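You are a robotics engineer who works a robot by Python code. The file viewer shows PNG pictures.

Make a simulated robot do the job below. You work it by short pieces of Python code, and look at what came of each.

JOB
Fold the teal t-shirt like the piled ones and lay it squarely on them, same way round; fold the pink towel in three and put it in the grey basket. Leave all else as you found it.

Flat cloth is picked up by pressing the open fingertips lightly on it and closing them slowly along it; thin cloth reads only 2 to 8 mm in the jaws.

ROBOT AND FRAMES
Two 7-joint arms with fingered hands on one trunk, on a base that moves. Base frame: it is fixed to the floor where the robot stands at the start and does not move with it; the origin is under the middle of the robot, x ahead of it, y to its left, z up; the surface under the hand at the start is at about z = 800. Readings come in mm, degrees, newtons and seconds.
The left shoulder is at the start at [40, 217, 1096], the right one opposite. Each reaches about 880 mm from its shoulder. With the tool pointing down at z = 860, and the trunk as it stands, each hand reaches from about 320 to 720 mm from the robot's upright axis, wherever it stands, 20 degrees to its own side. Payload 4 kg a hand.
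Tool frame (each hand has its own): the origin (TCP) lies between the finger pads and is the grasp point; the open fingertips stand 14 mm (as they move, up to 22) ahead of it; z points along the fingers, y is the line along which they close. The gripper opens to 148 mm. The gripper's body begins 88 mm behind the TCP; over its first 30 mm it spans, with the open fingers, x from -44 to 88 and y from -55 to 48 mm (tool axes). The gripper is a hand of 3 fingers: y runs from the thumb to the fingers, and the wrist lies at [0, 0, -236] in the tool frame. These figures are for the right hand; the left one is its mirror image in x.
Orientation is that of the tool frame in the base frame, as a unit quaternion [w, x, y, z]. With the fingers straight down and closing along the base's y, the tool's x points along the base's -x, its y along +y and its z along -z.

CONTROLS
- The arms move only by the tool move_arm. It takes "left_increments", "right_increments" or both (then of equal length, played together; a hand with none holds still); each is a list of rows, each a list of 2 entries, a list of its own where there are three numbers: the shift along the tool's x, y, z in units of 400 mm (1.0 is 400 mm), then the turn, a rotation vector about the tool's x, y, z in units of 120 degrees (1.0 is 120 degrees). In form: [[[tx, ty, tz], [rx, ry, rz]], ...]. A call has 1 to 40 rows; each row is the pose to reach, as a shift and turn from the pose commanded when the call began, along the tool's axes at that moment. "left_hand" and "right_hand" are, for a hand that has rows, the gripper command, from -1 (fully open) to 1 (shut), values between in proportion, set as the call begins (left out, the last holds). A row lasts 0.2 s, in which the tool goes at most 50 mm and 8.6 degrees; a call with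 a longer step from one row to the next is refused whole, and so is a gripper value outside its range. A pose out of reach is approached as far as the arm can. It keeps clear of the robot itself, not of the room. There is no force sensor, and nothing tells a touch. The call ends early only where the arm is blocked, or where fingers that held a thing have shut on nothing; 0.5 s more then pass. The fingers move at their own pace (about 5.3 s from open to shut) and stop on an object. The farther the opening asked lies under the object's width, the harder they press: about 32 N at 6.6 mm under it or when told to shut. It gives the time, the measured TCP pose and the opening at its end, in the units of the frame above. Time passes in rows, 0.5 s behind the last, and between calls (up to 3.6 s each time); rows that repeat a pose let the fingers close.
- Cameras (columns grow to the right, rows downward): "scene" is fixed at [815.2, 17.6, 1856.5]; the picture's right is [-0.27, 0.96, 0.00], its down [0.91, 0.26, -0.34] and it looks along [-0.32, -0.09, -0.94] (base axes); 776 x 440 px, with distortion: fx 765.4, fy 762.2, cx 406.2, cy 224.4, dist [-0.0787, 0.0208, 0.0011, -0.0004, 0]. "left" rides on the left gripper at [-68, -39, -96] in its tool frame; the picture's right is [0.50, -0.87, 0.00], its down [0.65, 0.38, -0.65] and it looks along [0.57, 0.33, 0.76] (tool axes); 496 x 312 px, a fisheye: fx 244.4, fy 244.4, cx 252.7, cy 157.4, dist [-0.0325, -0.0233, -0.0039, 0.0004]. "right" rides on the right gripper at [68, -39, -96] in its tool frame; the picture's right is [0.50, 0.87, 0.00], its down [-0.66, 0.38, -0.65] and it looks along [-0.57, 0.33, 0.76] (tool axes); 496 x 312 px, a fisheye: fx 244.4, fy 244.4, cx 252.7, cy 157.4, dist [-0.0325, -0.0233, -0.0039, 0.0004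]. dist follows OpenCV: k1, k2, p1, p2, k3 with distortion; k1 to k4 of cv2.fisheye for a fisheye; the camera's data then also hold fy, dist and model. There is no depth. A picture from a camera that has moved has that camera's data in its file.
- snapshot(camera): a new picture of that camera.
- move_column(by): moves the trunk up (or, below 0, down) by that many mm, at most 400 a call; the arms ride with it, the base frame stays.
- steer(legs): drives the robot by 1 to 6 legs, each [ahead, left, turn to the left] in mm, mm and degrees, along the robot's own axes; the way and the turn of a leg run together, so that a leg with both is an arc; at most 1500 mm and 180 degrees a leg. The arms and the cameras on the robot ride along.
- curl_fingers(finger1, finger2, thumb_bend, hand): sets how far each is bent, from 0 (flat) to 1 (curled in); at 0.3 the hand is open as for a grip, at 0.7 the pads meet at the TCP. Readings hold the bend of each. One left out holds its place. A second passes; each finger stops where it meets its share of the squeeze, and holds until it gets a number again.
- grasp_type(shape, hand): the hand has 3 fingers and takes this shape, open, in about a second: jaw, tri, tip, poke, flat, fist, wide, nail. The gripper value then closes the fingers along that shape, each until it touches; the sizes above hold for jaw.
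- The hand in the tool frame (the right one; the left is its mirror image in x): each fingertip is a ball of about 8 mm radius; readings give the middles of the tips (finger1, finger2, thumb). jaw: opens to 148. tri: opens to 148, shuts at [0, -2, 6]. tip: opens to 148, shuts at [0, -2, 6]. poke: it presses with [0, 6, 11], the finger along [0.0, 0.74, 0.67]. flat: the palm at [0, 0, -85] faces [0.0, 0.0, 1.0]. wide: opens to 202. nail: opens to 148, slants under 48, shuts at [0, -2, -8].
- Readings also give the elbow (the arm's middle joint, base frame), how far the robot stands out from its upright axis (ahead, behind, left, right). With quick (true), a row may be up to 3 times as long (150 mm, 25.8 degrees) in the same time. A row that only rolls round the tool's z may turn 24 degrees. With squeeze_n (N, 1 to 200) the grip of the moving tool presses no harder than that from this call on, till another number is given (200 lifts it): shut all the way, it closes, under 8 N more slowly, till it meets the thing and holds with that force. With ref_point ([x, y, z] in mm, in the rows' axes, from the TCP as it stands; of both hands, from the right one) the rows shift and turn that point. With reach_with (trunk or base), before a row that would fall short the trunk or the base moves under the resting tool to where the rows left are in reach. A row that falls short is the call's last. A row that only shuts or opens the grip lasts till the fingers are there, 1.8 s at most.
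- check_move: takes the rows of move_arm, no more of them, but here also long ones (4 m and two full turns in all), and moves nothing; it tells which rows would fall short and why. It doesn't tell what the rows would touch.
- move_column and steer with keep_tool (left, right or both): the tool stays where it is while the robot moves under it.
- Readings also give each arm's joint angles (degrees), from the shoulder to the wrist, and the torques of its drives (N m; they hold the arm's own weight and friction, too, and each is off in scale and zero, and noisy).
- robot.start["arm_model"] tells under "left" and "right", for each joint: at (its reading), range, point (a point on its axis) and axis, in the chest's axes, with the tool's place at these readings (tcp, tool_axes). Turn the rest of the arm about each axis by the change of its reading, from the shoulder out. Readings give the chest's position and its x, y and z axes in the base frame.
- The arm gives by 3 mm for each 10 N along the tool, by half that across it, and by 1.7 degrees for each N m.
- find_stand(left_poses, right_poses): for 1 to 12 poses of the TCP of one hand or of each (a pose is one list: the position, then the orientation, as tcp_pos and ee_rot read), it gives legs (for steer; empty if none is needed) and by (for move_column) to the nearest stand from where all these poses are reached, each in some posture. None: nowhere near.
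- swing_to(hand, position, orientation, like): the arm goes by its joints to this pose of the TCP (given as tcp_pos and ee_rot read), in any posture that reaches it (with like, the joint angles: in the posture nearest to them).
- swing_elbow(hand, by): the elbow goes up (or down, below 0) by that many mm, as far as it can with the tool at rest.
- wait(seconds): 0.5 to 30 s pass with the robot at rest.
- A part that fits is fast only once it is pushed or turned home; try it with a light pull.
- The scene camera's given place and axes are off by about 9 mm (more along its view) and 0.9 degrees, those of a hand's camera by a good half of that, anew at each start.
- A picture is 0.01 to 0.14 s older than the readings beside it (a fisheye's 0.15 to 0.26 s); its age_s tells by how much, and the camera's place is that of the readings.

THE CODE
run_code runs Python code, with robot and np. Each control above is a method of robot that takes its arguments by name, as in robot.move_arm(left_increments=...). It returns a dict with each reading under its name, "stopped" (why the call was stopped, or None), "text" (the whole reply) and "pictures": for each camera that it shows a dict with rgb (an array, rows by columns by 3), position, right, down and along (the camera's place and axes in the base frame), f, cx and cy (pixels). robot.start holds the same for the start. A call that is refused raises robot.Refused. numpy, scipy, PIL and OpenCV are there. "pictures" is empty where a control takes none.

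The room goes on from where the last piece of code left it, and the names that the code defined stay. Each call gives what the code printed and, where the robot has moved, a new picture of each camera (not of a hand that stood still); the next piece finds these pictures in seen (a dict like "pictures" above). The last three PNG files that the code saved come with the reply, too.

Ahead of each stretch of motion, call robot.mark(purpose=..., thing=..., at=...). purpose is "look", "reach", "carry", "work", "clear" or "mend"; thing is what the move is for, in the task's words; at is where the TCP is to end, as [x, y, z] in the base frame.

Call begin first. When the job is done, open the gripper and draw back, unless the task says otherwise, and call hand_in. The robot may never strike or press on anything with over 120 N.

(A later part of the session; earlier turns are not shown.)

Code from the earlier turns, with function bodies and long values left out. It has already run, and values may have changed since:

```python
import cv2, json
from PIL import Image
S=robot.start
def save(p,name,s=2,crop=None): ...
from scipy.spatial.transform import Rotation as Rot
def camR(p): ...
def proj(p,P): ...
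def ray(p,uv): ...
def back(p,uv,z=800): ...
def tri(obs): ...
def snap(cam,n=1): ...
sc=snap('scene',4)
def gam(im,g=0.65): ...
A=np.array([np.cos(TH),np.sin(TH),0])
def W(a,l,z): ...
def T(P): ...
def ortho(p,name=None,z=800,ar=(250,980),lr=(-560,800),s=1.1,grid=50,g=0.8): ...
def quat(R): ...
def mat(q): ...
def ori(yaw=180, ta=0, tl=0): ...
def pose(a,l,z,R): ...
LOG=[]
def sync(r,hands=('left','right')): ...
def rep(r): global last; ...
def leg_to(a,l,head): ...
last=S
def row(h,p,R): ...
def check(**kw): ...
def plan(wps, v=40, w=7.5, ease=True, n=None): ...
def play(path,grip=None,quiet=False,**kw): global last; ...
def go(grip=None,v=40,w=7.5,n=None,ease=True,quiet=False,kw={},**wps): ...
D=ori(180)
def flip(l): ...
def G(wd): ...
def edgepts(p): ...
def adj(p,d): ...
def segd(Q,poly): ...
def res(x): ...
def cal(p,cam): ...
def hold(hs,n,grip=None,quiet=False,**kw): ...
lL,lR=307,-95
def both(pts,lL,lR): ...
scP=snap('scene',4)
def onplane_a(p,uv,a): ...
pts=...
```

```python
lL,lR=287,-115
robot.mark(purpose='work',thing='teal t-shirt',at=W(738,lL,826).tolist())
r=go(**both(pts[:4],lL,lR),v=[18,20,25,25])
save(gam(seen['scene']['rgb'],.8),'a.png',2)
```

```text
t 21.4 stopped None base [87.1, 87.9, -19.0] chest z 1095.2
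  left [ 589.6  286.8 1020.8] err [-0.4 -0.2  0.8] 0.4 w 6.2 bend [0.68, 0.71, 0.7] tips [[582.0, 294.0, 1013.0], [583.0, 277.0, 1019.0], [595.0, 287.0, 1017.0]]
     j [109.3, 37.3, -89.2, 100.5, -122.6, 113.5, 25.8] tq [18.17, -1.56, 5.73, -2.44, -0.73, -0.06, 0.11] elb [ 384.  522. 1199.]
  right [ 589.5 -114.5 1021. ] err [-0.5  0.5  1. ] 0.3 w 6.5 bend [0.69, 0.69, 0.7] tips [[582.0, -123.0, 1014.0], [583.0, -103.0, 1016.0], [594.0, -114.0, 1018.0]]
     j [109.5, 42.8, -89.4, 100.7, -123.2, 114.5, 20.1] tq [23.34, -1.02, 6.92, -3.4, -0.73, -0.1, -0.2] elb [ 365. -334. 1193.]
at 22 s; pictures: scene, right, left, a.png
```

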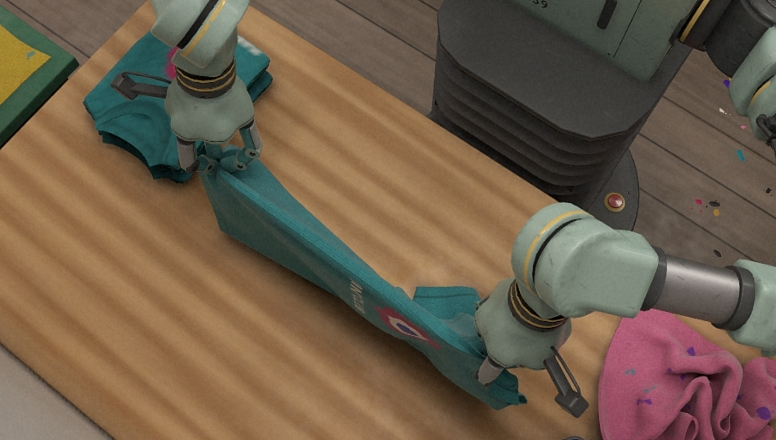

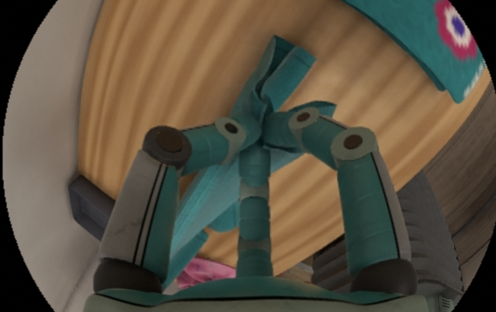

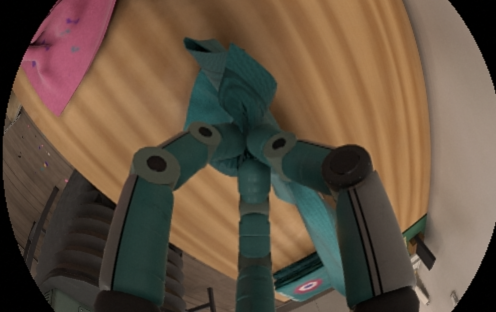

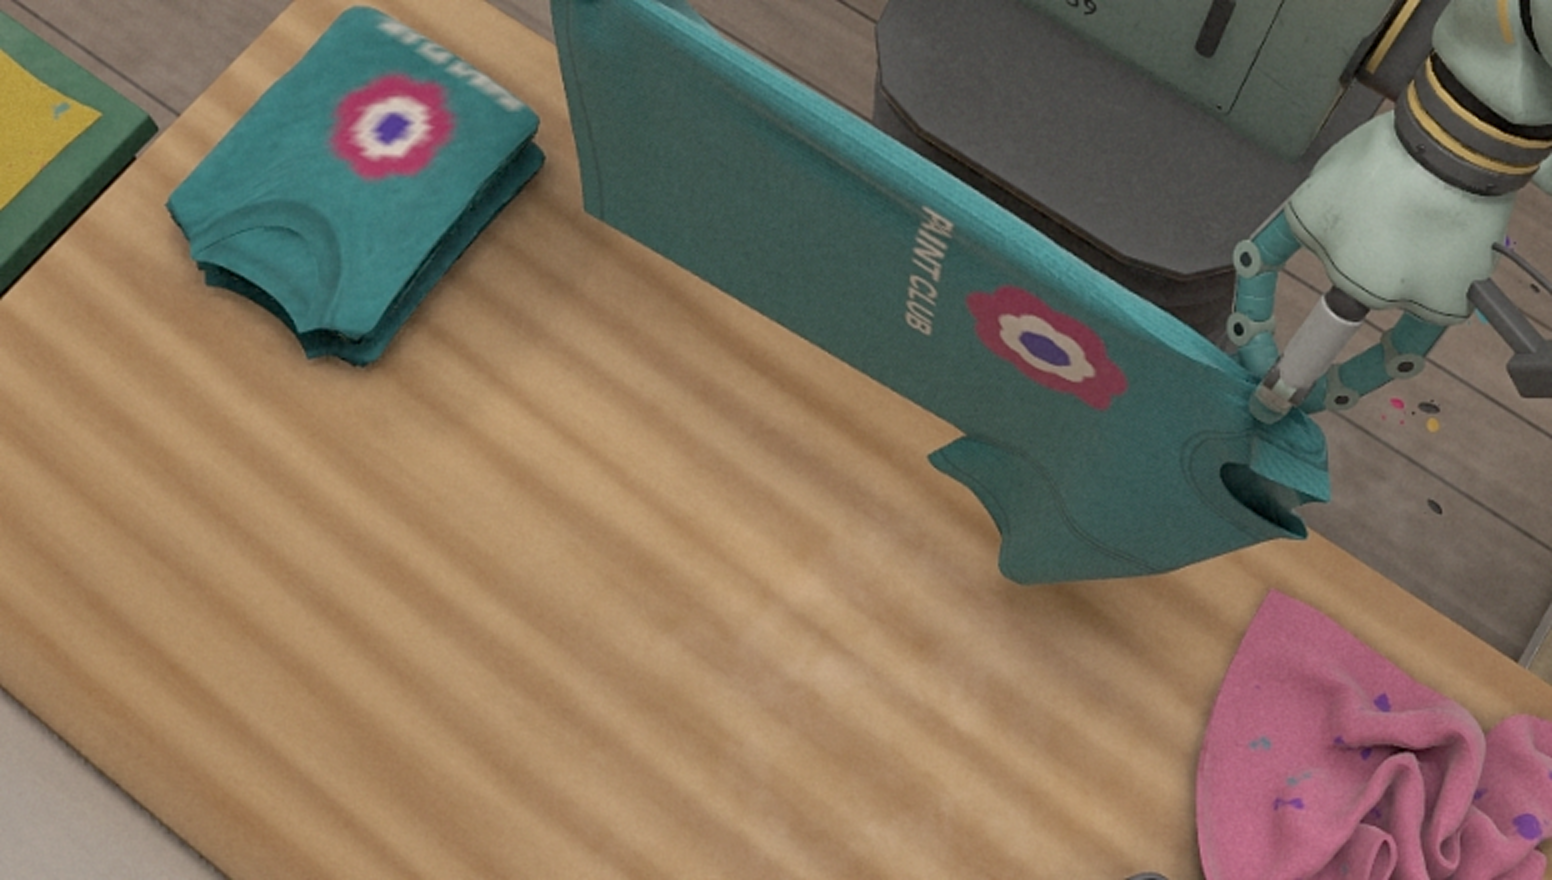

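```python
save(gam(seen['scene']['rgb'],.8),'a.png',3,(180,130,600,440))
ortho(cal(seen['scene'],'scene'),'b.png',lr=(-300,500),s=1.4)
ortho(cal(seen['right'],'right'),'c.png',lr=(-300,500),s=1.4)
s_=cal(seen['scene'],'scene');r_=cal(seen['right'],'right')
X,e=tri([(s_,(220,230)),(r_,(316,57))]);print(T(X),e)
```

```text
[ 589.53116603 -143.14252062  798.90330422] [array([ 11.9, -15.4]), array([-17.4, -12.5])]
at 22 s; pictures: a.png, b.png, c.png
```

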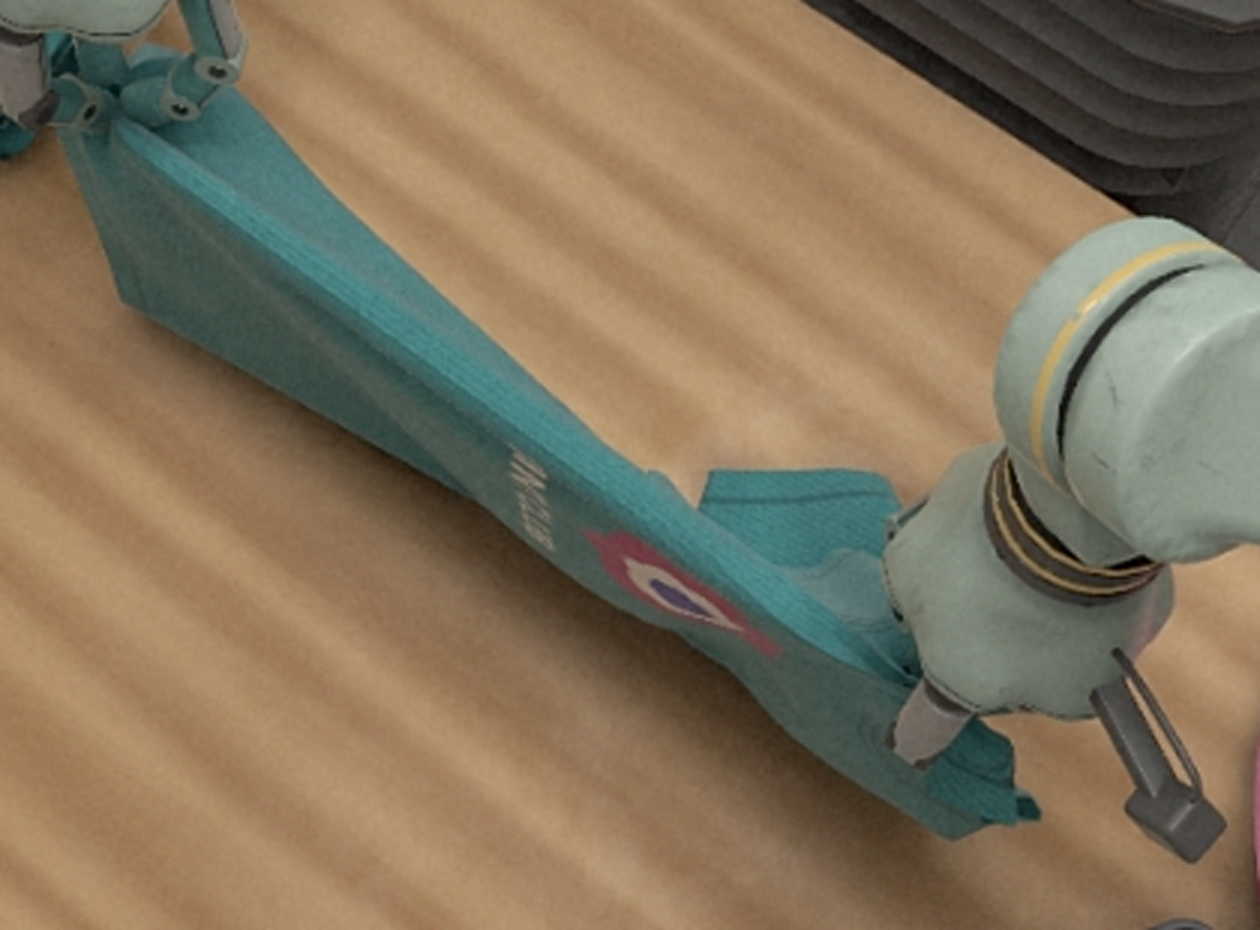

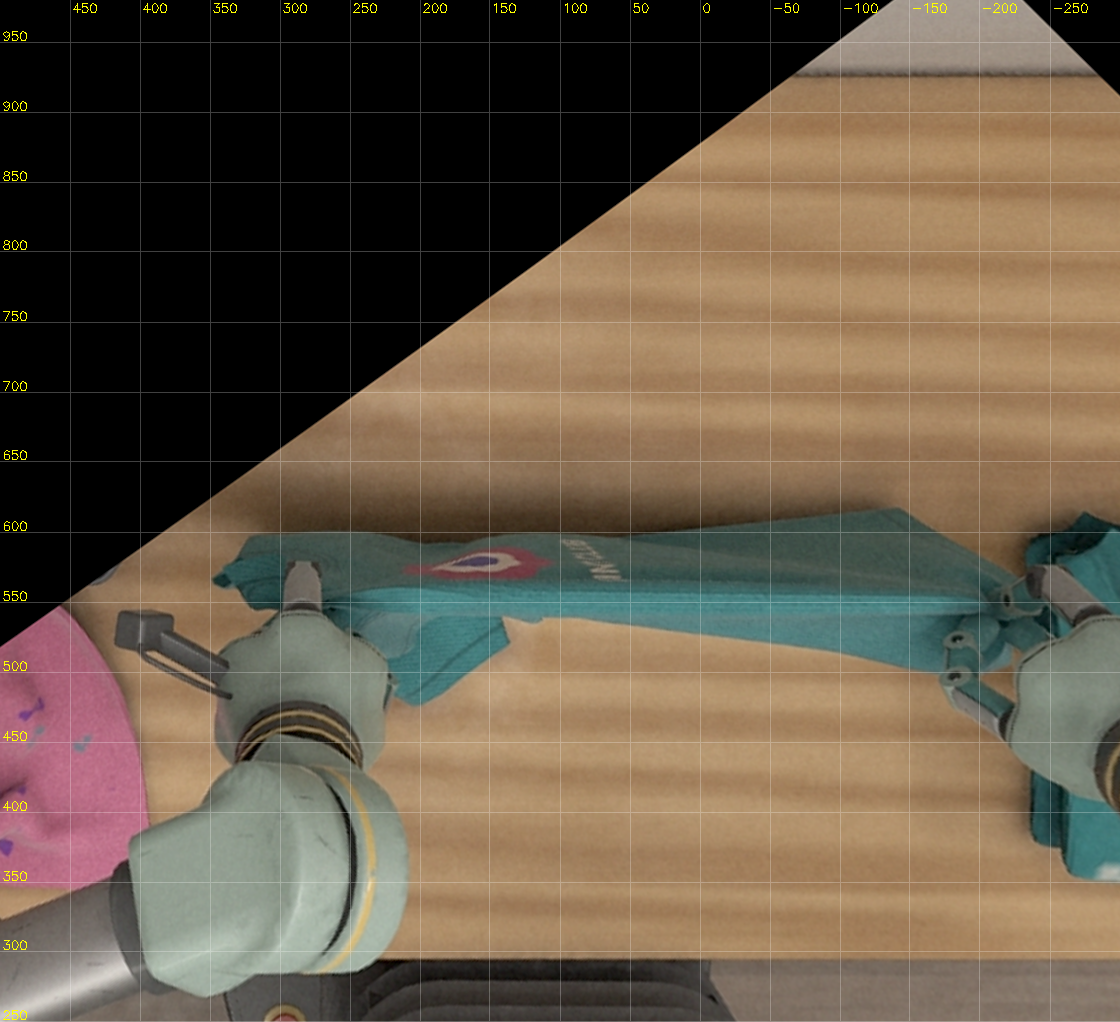

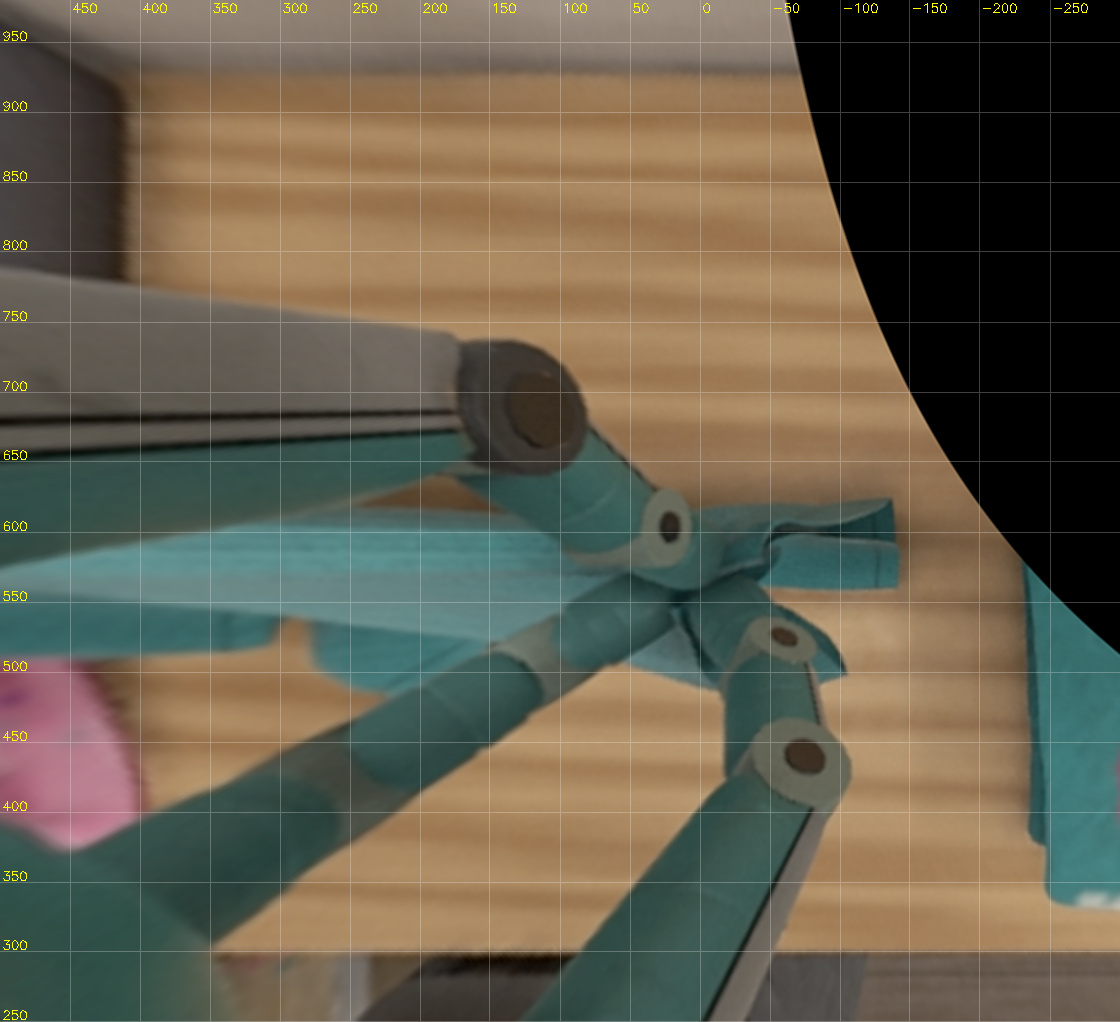

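```python
pts=[(660,970,ori(180,14)),(740,895,ori(180,16)),(795,842,ori(180,18)),(808,824,ori(180,18))]
r=check(**both(pts,lL,lR))
if r['text'].startswith('every'):
    r=go(**both(pts,lL,lR),v=[25,25,20,10])
```

```text
every row is in reach
left fingertips at the last pose, as now bent (base frame): [[852.0, 13.0, 816.0], [847.0, -3.0, 823.0], [862.0, 2.0, 822.0]]
right fingertips at the last pose, as now bent (base frame): [[715.0, -380.0, 818.0], [722.0, -362.0, 820.0], [729.0, -376.0, 822.0]]
t 25.9 stopped None base [87.1, 87.9, -19.0] chest z 1095.2
  left [811.  286.  824.2] err [ 3.  -1.   0.2] 0.3 w 6.2 bend [0.68, 0.71, 0.7] tips [[804.0, 293.0, 816.0], [805.0, 276.0, 822.0], [816.0, 286.0, 821.0]]
     j [85.9, 6.1, -88.5, 22.0, -121.1, 82.1, -6.6] tq [23.9, -0.12, 1.62, -1.45, -0.89, -0.45, 0.05] elb [ 458.  334. 1071.]
  right [ 810.5 -115.2  824.4] err [ 2.5 -0.2  0.4] 0.1 w 6.5 bend [0.69, 0.69, 0.7] tips [[803.0, -123.0, 817.0], [804.0, -104.0, 819.0], [815.0, -114.0, 821.0]]
     j [85.7, 11.9, -87.4, 26.0, -121.5, 82.0, -8.4] tq [32.69, 2.41, 2.83, -1.92, -0.57, -0.35, -0.27] elb [ 456. -154. 1070.]
at 26 s; pictures: scene, right, left
```

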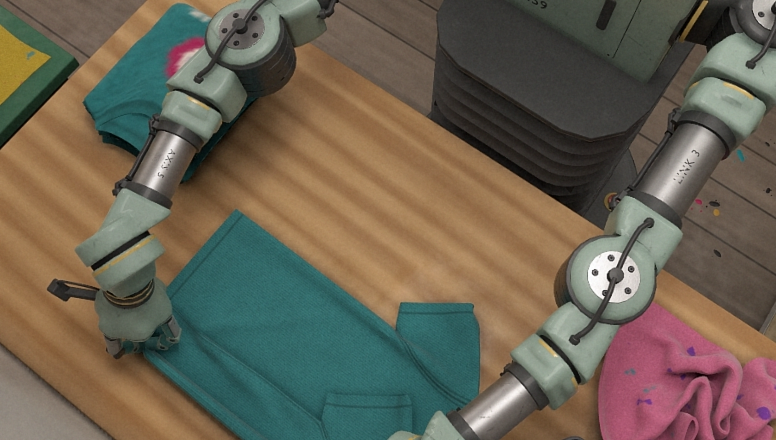

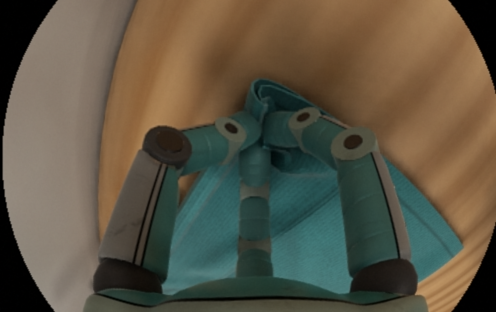

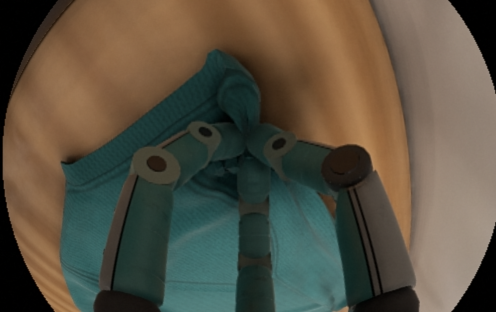

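```python
s_=cal(seen['scene'],'scene')
print(T(back(s_,[(237,210),(400,303),(473,304),(395,330),(326,393),(411,395)],803)).round(0))
robot.mark(purpose='clear',thing='teal t-shirt',at=W(800,lL,880).tolist())
r=go(**both([(808,830,ori(180,18))],lL,lR),grip=G(44),n=8,ease=False,quiet=True)
print(r['left_width'],r['right_width'])
robot.mark(purpose='reach',thing='teal t-shirt',at=W(520,190,815).tolist())
r=go(left=[(795,lL,870,ori(180,18)),(700,260,925,ori(180,8)),(540,215,900,D)],right=[(795,lR,870,ori(180,18)),(700,-117,925,ori(180,8)),(585,-118,900,D)],v=[20,40,40])
```

```text
[[ 580. -140.  803.]
 [ 554.  132.  803.]
 [ 496.  215.  803.]
 [ 589.  149.  803.]
 [ 712.  125.  803.]
 [ 648.  218.  803.]]
45.8 44.5
t 32.1 stopped None base [87.1, 87.9, -19.0] chest z 1095.3
  left [539.2 215.  901.4] err [-0.8  0.   1.4] 0.2 w 45.6 bend [0.58, 0.58, 0.58] tips [[524.0, 241.0, 896.0], [523.0, 188.0, 896.0], [570.0, 215.0, 896.0]]
     j [94.5, 28.6, -88.2, 102.2, -123.1, 113.5, 36.3] tq [19.52, -1.45, 6.43, -1.21, -0.15, -0.04, 0.05] elb [ 426.  474. 1123.]
  right [ 584.3 -117.3  901.5] err [-0.7  0.7  1.5] 0.3 w 44.5 bend [0.58, 0.58, 0.58] tips [[569.0, -142.0, 895.0], [569.0, -91.0, 896.0], [614.0, -118.0, 896.0]]
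     j [96.4, 40.3, -91.8, 93.4, -121.6, 112.2, 16.6] tq [26.94, -1.09, 7.83, -1.71, -0.06, 0.04, -0.13] elb [ 389. -321. 1128.]
at 32 s; pictures: scene, right, left
```

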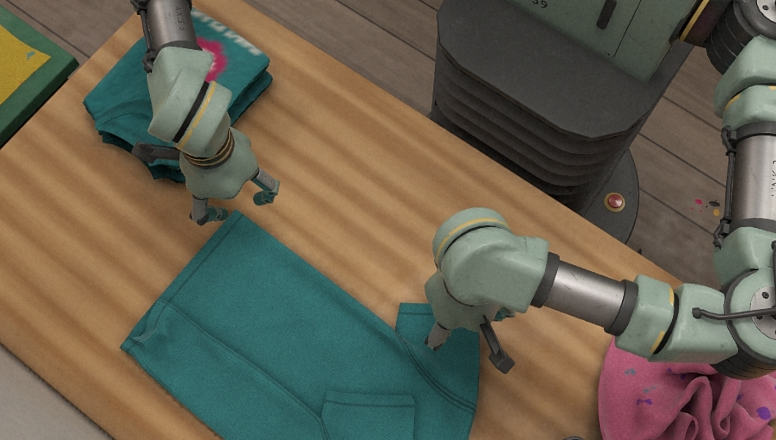

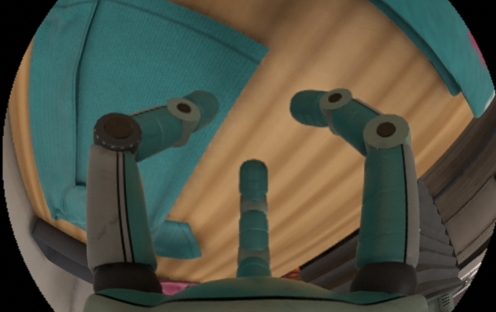

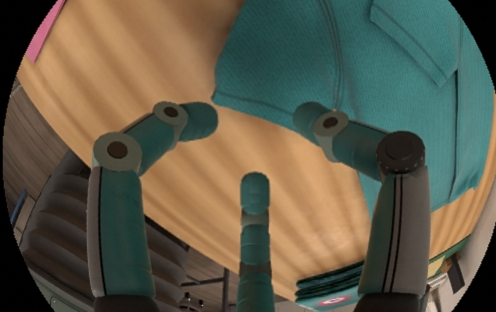

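```python
def views3(z=803,ar=(400,930),lr=(-250,450),s=1.8):
    for c,n in (('scene','a.png'),('left','b.png'),('right','c.png')):
        if c in seen: ortho(cal(seen[c],c),n,z=z,ar=ar,lr=lr,s=s,g=0.7)
views3()
```

```text
at 32 s; pictures: a.png, b.png, c.png
```

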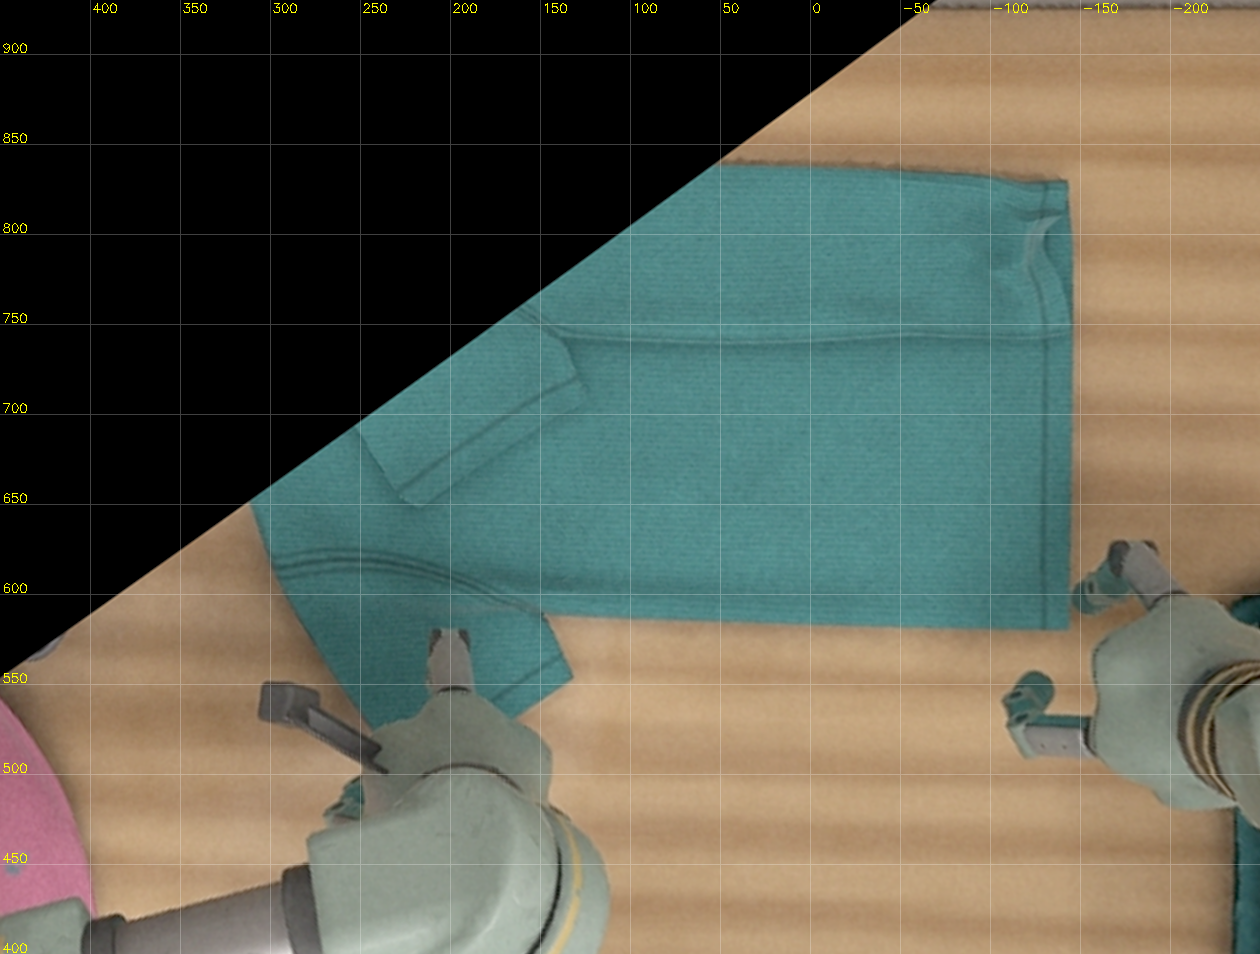

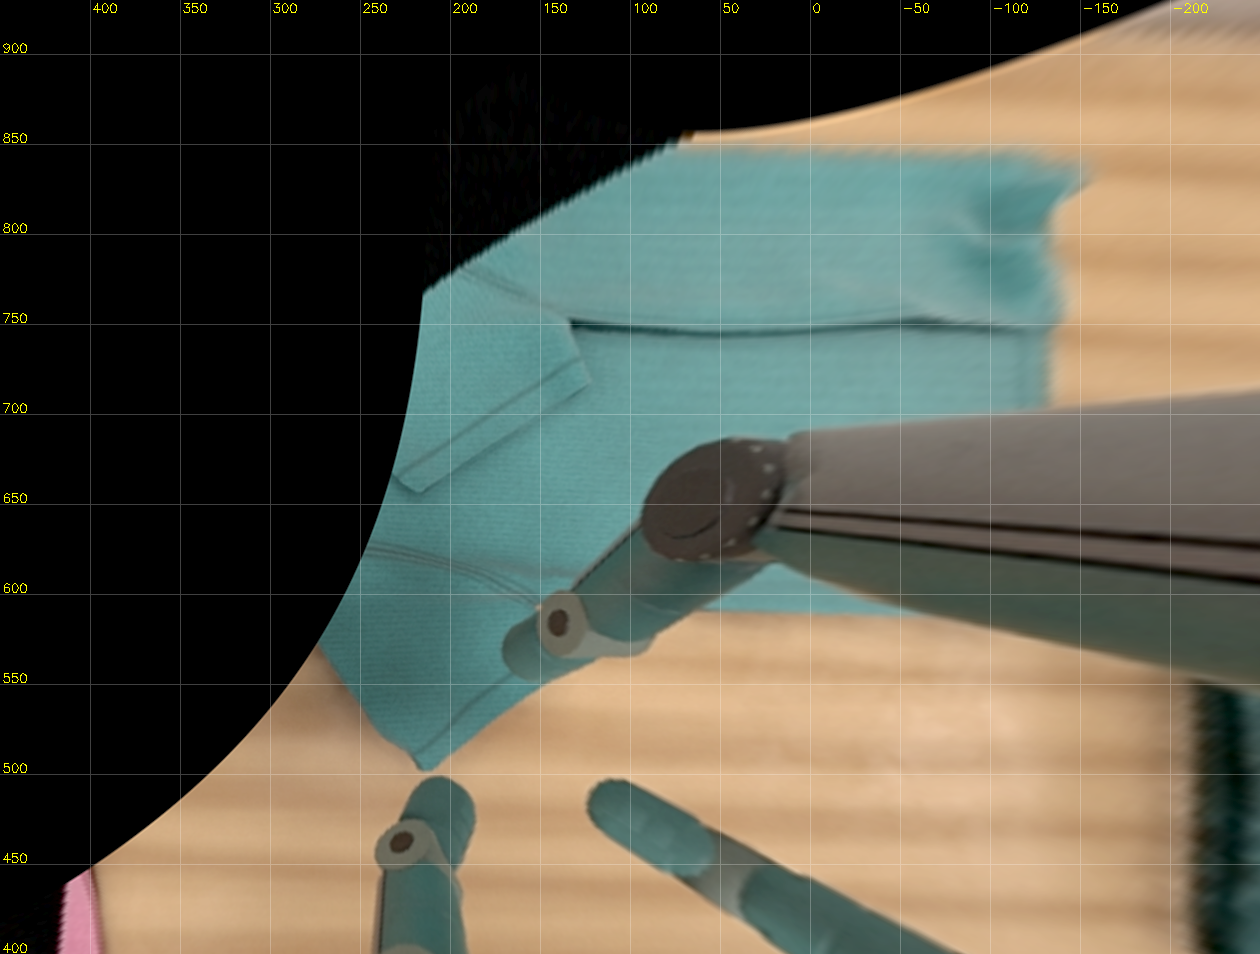

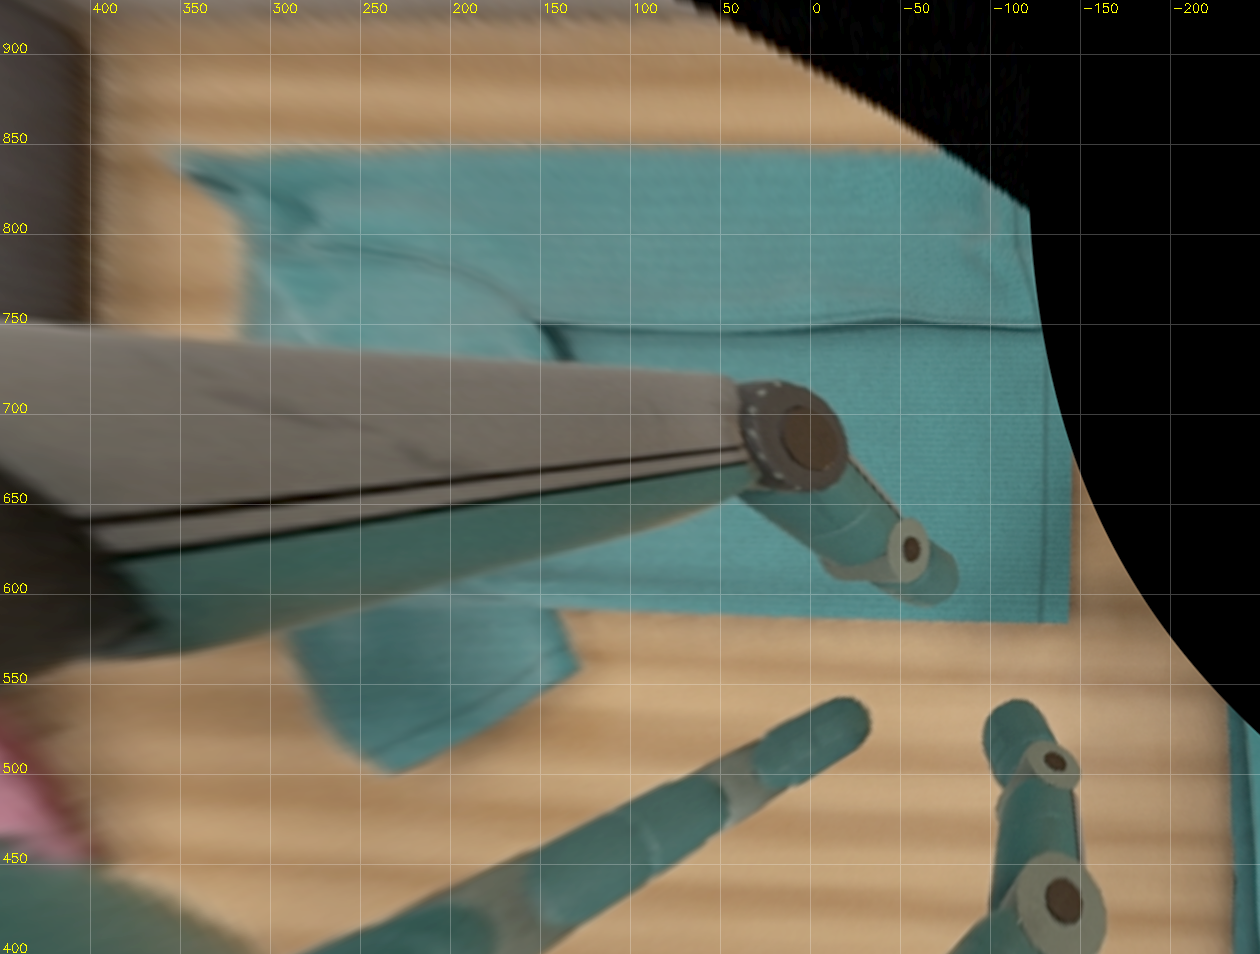

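```python
def inrobot(p,r):
    x,y,h=r['robot x, y, heading'];Rz=Rot.from_euler('z',h,degrees=True).as_matrix();q=dict(p)
    q['position']=Rz.T@(p['position']-[x,y,0])
    for k in ('right','down','along'): q[k]=Rz.T@p[k]
    return q
s0=inrobot(cal(sc,'scene'),S);s1=inrobot(cal(seen['scene'],'scene'),last)
print(tri([(s0,(583,64)),(s1,(592,137))]),tri([(s0,(457,34)),(s1,(461,66))]))
save(gam(sc['rgb'],.5),'a.png',4,(400,0,680,200));save(gam(seen['scene']['rgb'],.5),'b.png',4,(400,0,680,240))
P4=dict(seen)
save(gam(P4['right']['rgb'],.7),'c.png',5,(0,100,260,312))
check(left=[(700,290,880,ori(240)),(745,293,817,ori(270)),(767,300,817,ori(270))],right=[(700,-140,880,ori(120)),(745,-143,817,ori(90)),(767,-150,817,ori(90))]);
```

```text
(array([156.06121796, 106.58463517, 860.94105295]), [array([0.2, 0.8]), array([-0. , -0.9])]) (array([238.87621682, -73.22055326, 983.85824337]), [array([-0.3, -1.3]), array([-0.1,  1.3])])
left hand would fall short: row 2, 3 (row 2: the arm is stretched; short by 10.0 mm and 4.0 degrees; no clear posture reaches the last pose from here; it does with the base 100.0 mm ahead and 0.0 to the left; it does with the tool turned by [-10.0, -28.0, 0.0] degrees about the base axes; with reach_with the robot looks for a place from which the rows are in reach)
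right hand would fall short: row 2, 3 (row 2: the arm is stretched; short by 10.0 mm and 4.0 degrees; no clear posture reaches the last pose from here; it does with the base 100.0 mm ahead and 0.0 to the left; it does with the tool turned by [-10.0, -28.0, 0.0] degrees about the base axes; with reach_with the robot looks for a place from which the rows are in reach)
left fingertips at the last pose, as now bent (base frame): [[793.0, 24.0, 812.0], [843.0, 6.0, 812.0], [832.0, 58.0, 812.0]]
right fingertips at the last pose, as now bent (base frame): [[654.0, -371.0, 812.0], [703.0, -389.0, 812.0], [664.0, -422.0, 812.0]]
at 32 s; pictures: scene, a.png, b.png, c.png
```

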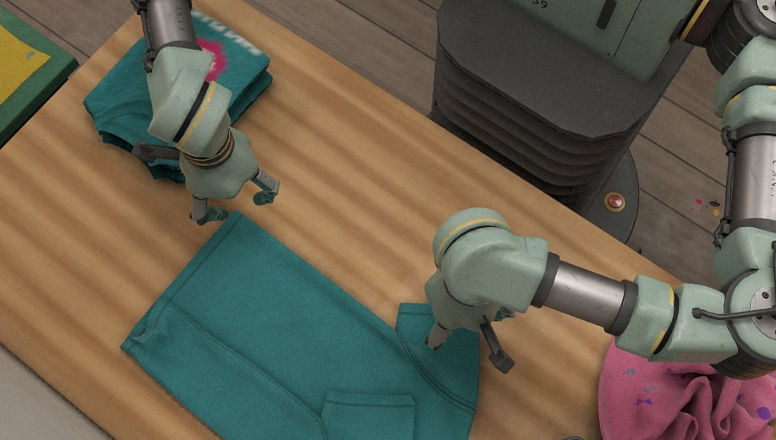

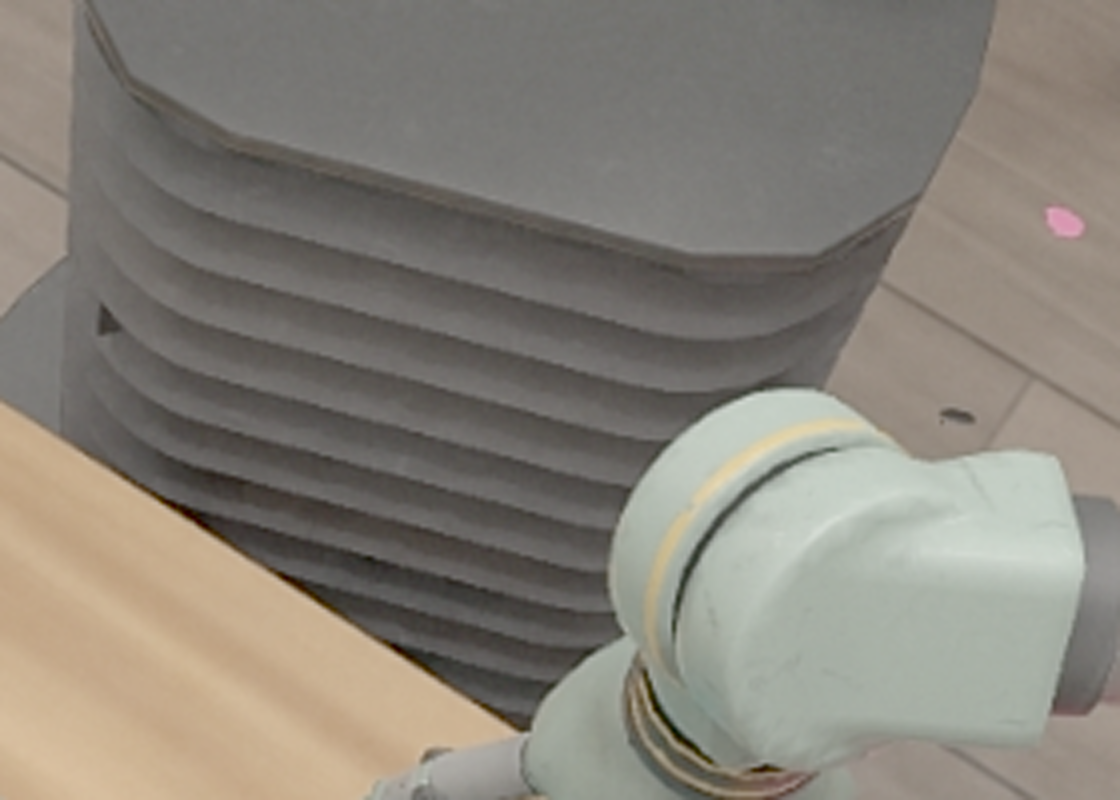

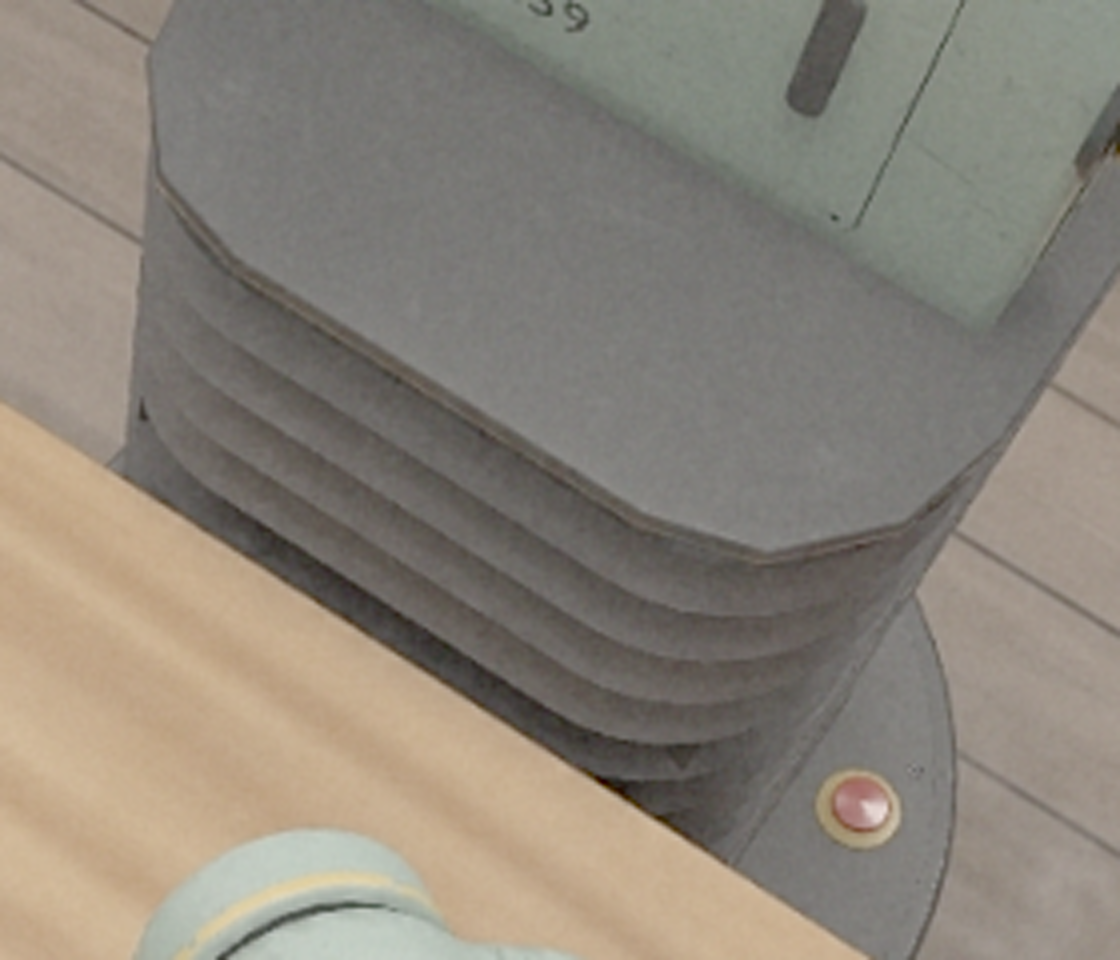

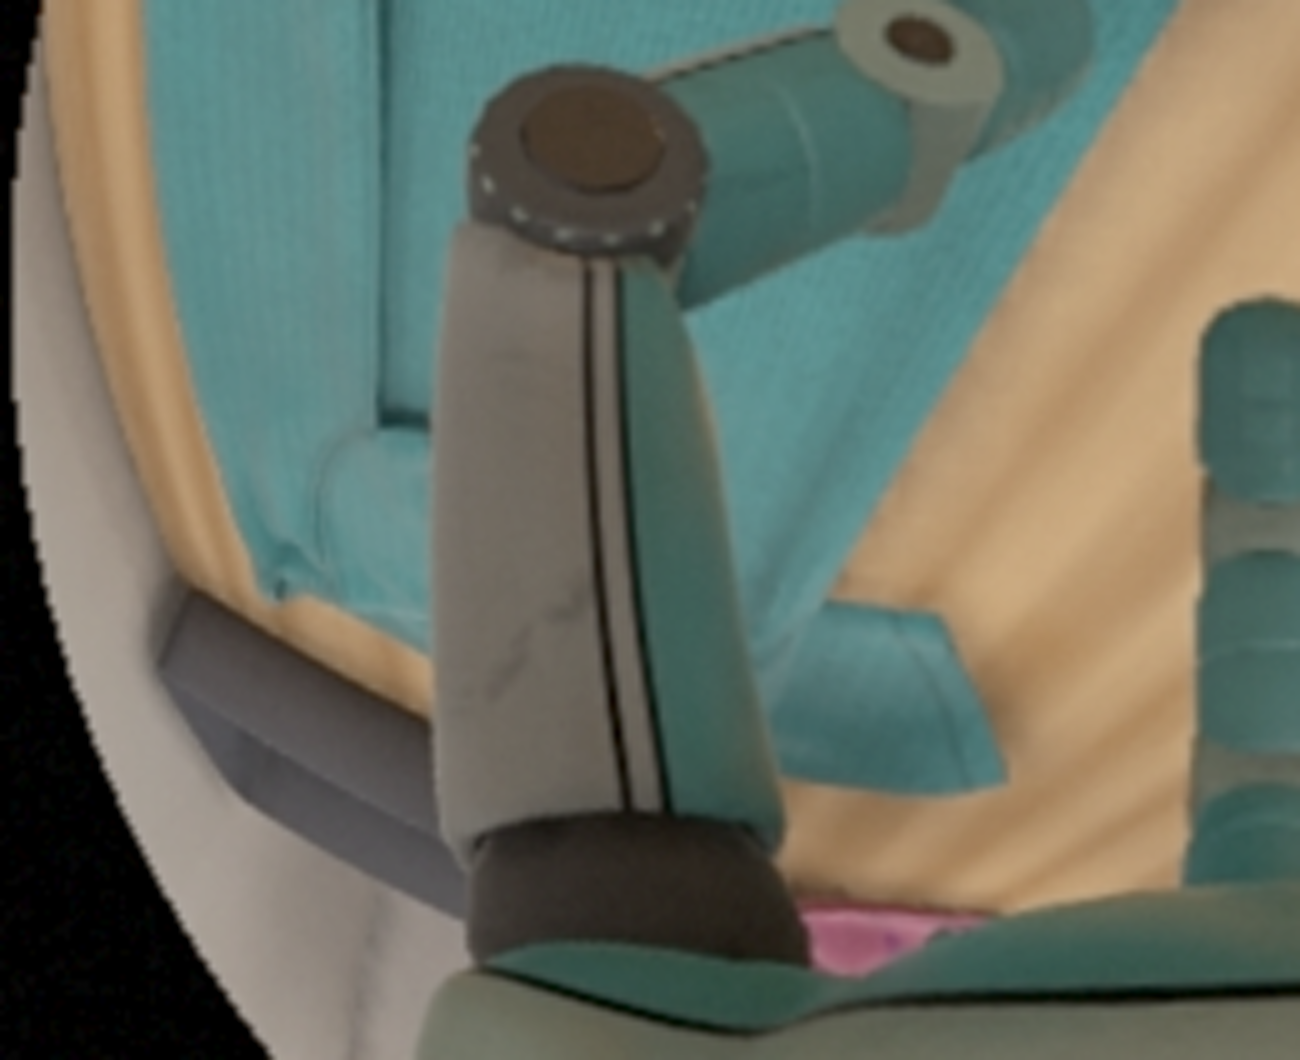

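```python
for i,r in enumerate(LOG): print(i,r['clock'],list(r['pictures']))
pl=[r for r in LOG if abs(r['clock']-25.9)<.2][0]['pictures']['left']
ortho(cal(pl,'left'),'a.png',z=803,ar=(560,900),lr=(100,450),s=2.6,g=.6)
pl2=[r for r in LOG if 26.5<r['clock']<31][0]['pictures']['left']
ortho(cal(pl2,'left'),'b.png',z=803,ar=(560,900),lr=(100,450),s=2.6,g=.6)
```

```text
0 2.2 []
1 6.1 []
2 7.2 []
3 11.0 []
4 15.0 []
5 21.4 []
6 25.9 []
7 28.7 []
8 32.1 []
Traceback (most recent call last):
  File "code22", line 2, in <module>
    pl=[r for r in LOG if abs(r['clock']-25.9)<.2][0]['pictures']['left']
       ~~~~~~~~~~~~~~~~~~~~~~~~~~~~~~~~~~~~~~~~~~~~~~~~~~~~~~~~~~^^^^^^^^
KeyError: 'left'
at 32 s; pictures: none, as the robot has not moved
```

```python
HIST=[]
def keep(): HIST.append((last,dict(seen)))
keep()
def campose(cam,r):
    p=P4[cam];r0=LOG[8];R0=mat(r0[cam+'_ee_rot']);R1=mat(r[cam+'_ee_rot']);q=dict(p)
    q['position']=np.array(r[cam+'_tcp_pos'])+R1@R0.T@(p['position']-r0[cam+'_tcp_pos'])
    for k in ('right','down','along'): q[k]=R1@R0.T@p[k]
    return cal(q,cam)
q=campose('left',LOG[6])
print(T(back(q,[(62,163),(66,190),(60,258),(130,135),(170,100)],803)).round(0))
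```

```text
[[716. 345. 803.]
 [700. 332. 803.]
 [614. 298. 803.]
 [766. 326. 803.]
 [796. 326. 803.]]
at 32 s; pictures: none, as the robot has not moved
```

```python
robot.mark(purpose='mend',thing='teal t-shirt',at=W(739,303,818).tolist())
r=robot.steer(legs=[[40,0,0]]);sync(r);rep(r)
RL=ori(270,1.3,3);RR=ori(90,1.3,-3)
r=go(left=[(700,285,885,ori(245)),(739,303,848,RL)],right=[(710,-132,885,ori(115)),(739,-138,848,RR)],grip=G(66))
```

```text
t 35.1 stopped stopped in leg 1: the robot was blocked (the scanner: something stands in the base's way); the commanded pose is now the measured one base [109.6, 77.2, -19.3] chest z 1095.3
  left [565.3 215.6 901.3] err [0. 0. 0.] 0.0 w 45.6 bend [0.58, 0.58, 0.58] tips [[550.0, 242.0, 896.0], [549.0, 189.0, 895.0], [596.0, 215.0, 896.0]]
     j [94.5, 28.6, -88.3, 102.0, -123.0, 113.6, 36.0] tq [19.19, -0.65, 6.37, -0.82, -0.15, -0.15, 0.1] elb [ 453.  474. 1123.]
  right [ 609.9 -117.3  902. ] err [0. 0. 0.] 0.0 w 44.5 bend [0.58, 0.58, 0.58] tips [[595.0, -142.0, 895.0], [595.0, -91.0, 896.0], [640.0, -118.0, 897.0]]
     j [96.4, 40.3, -91.8, 93.4, -121.6, 112.2, 16.6] tq [25.92, -0.05, 7.55, -1.91, -0.04, 0.01, -0.23] elb [ 414. -321. 1128.]
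t 39.2 stopped None base [109.6, 77.2, -19.3] chest z 1095.3
  left [738.7 303.5 848.4] err [-0.3  0.5  0.4] 0.2 w 66.7 bend [0.52, 0.52, 0.52] tips [[702.0, 285.0, 841.0], [775.0, 283.0, 842.0], [739.0, 345.0, 844.0]]
     j [87.5, 18.3, -85.2, 49.8, -134.1, 111.8, 84.9] tq [23.51, -0.42, 4.26, 0.35, -0.23, -0.14, 0.03] elb [ 475.  411. 1083.]
  right [ 739.7 -137.3  847.8] err [ 0.7  0.7 -0.2] 0.2 w 65.3 bend [0.52, 0.53, 0.52] tips [[705.0, -117.0, 840.0], [775.0, -118.0, 841.0], [740.0, -179.0, 844.0]]
     j [87.7, 22.8, -85.8, 49.4, -133.1, 111.0, 80.2] tq [32.25, -0.04, 5.42, -0.64, -0.08, -0.01, -0.15] elb [ 467. -222. 1084.]
at 39 s; pictures: scene, right, left
```

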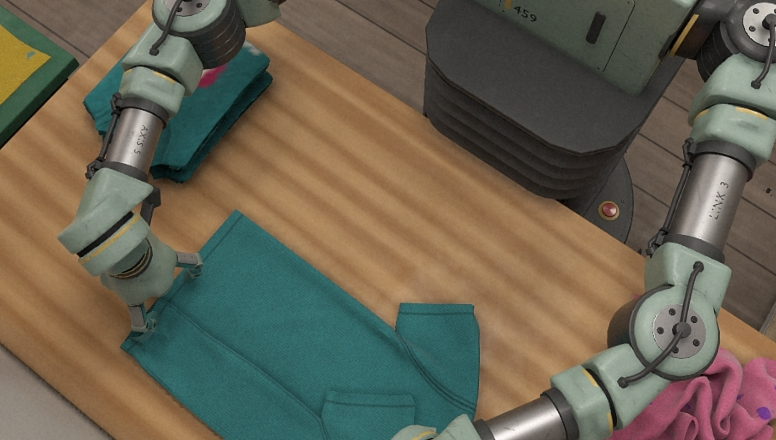

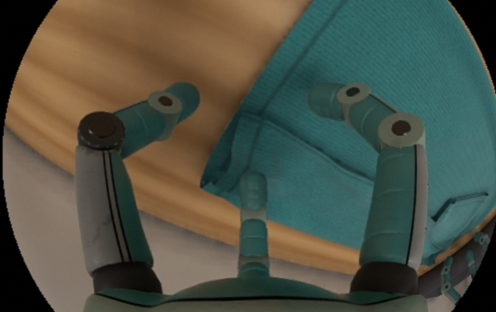

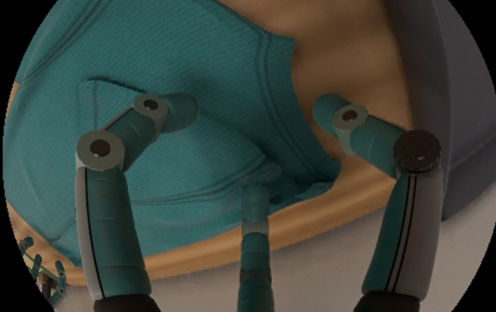

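```python
keep()
def tipsW(r,h): return np.array(r[h+'_tcp_pos'])+np.array(r[h+'_fingertips'])@mat(r[h+'_ee_rot']).T
def topv(cam,name,z=803,ar=(400,930),lr=(-250,450),s=1.8,g=.7,pts=None,p=None,grid=50):
    im=ortho(cal(p or seen[cam],cam),None,z=z,ar=ar,lr=lr,s=s,g=g,grid=grid)
    if pts is None: pts=T(np.r_[tipsW(last,'left'),tipsW(last,'right')])
    for q in pts: cv2.circle(im,(int((lr[1]-q[1])*s),int((ar[1]-q[0])*s)),int(8*s),(255,60,60),1)
    Image.fromarray(im).save(name)
topv('left','a.png',ar=(580,900),lr=(50,450),s=2.6,g=.55)
topv('right','b.png',ar=(580,900),lr=(-220,180),s=2.6,g=.55)
save(gam(seen['left']['rgb'],.6),'c.png',3)
```

```text
at 39 s; pictures: a.png, b.png, c.png
```

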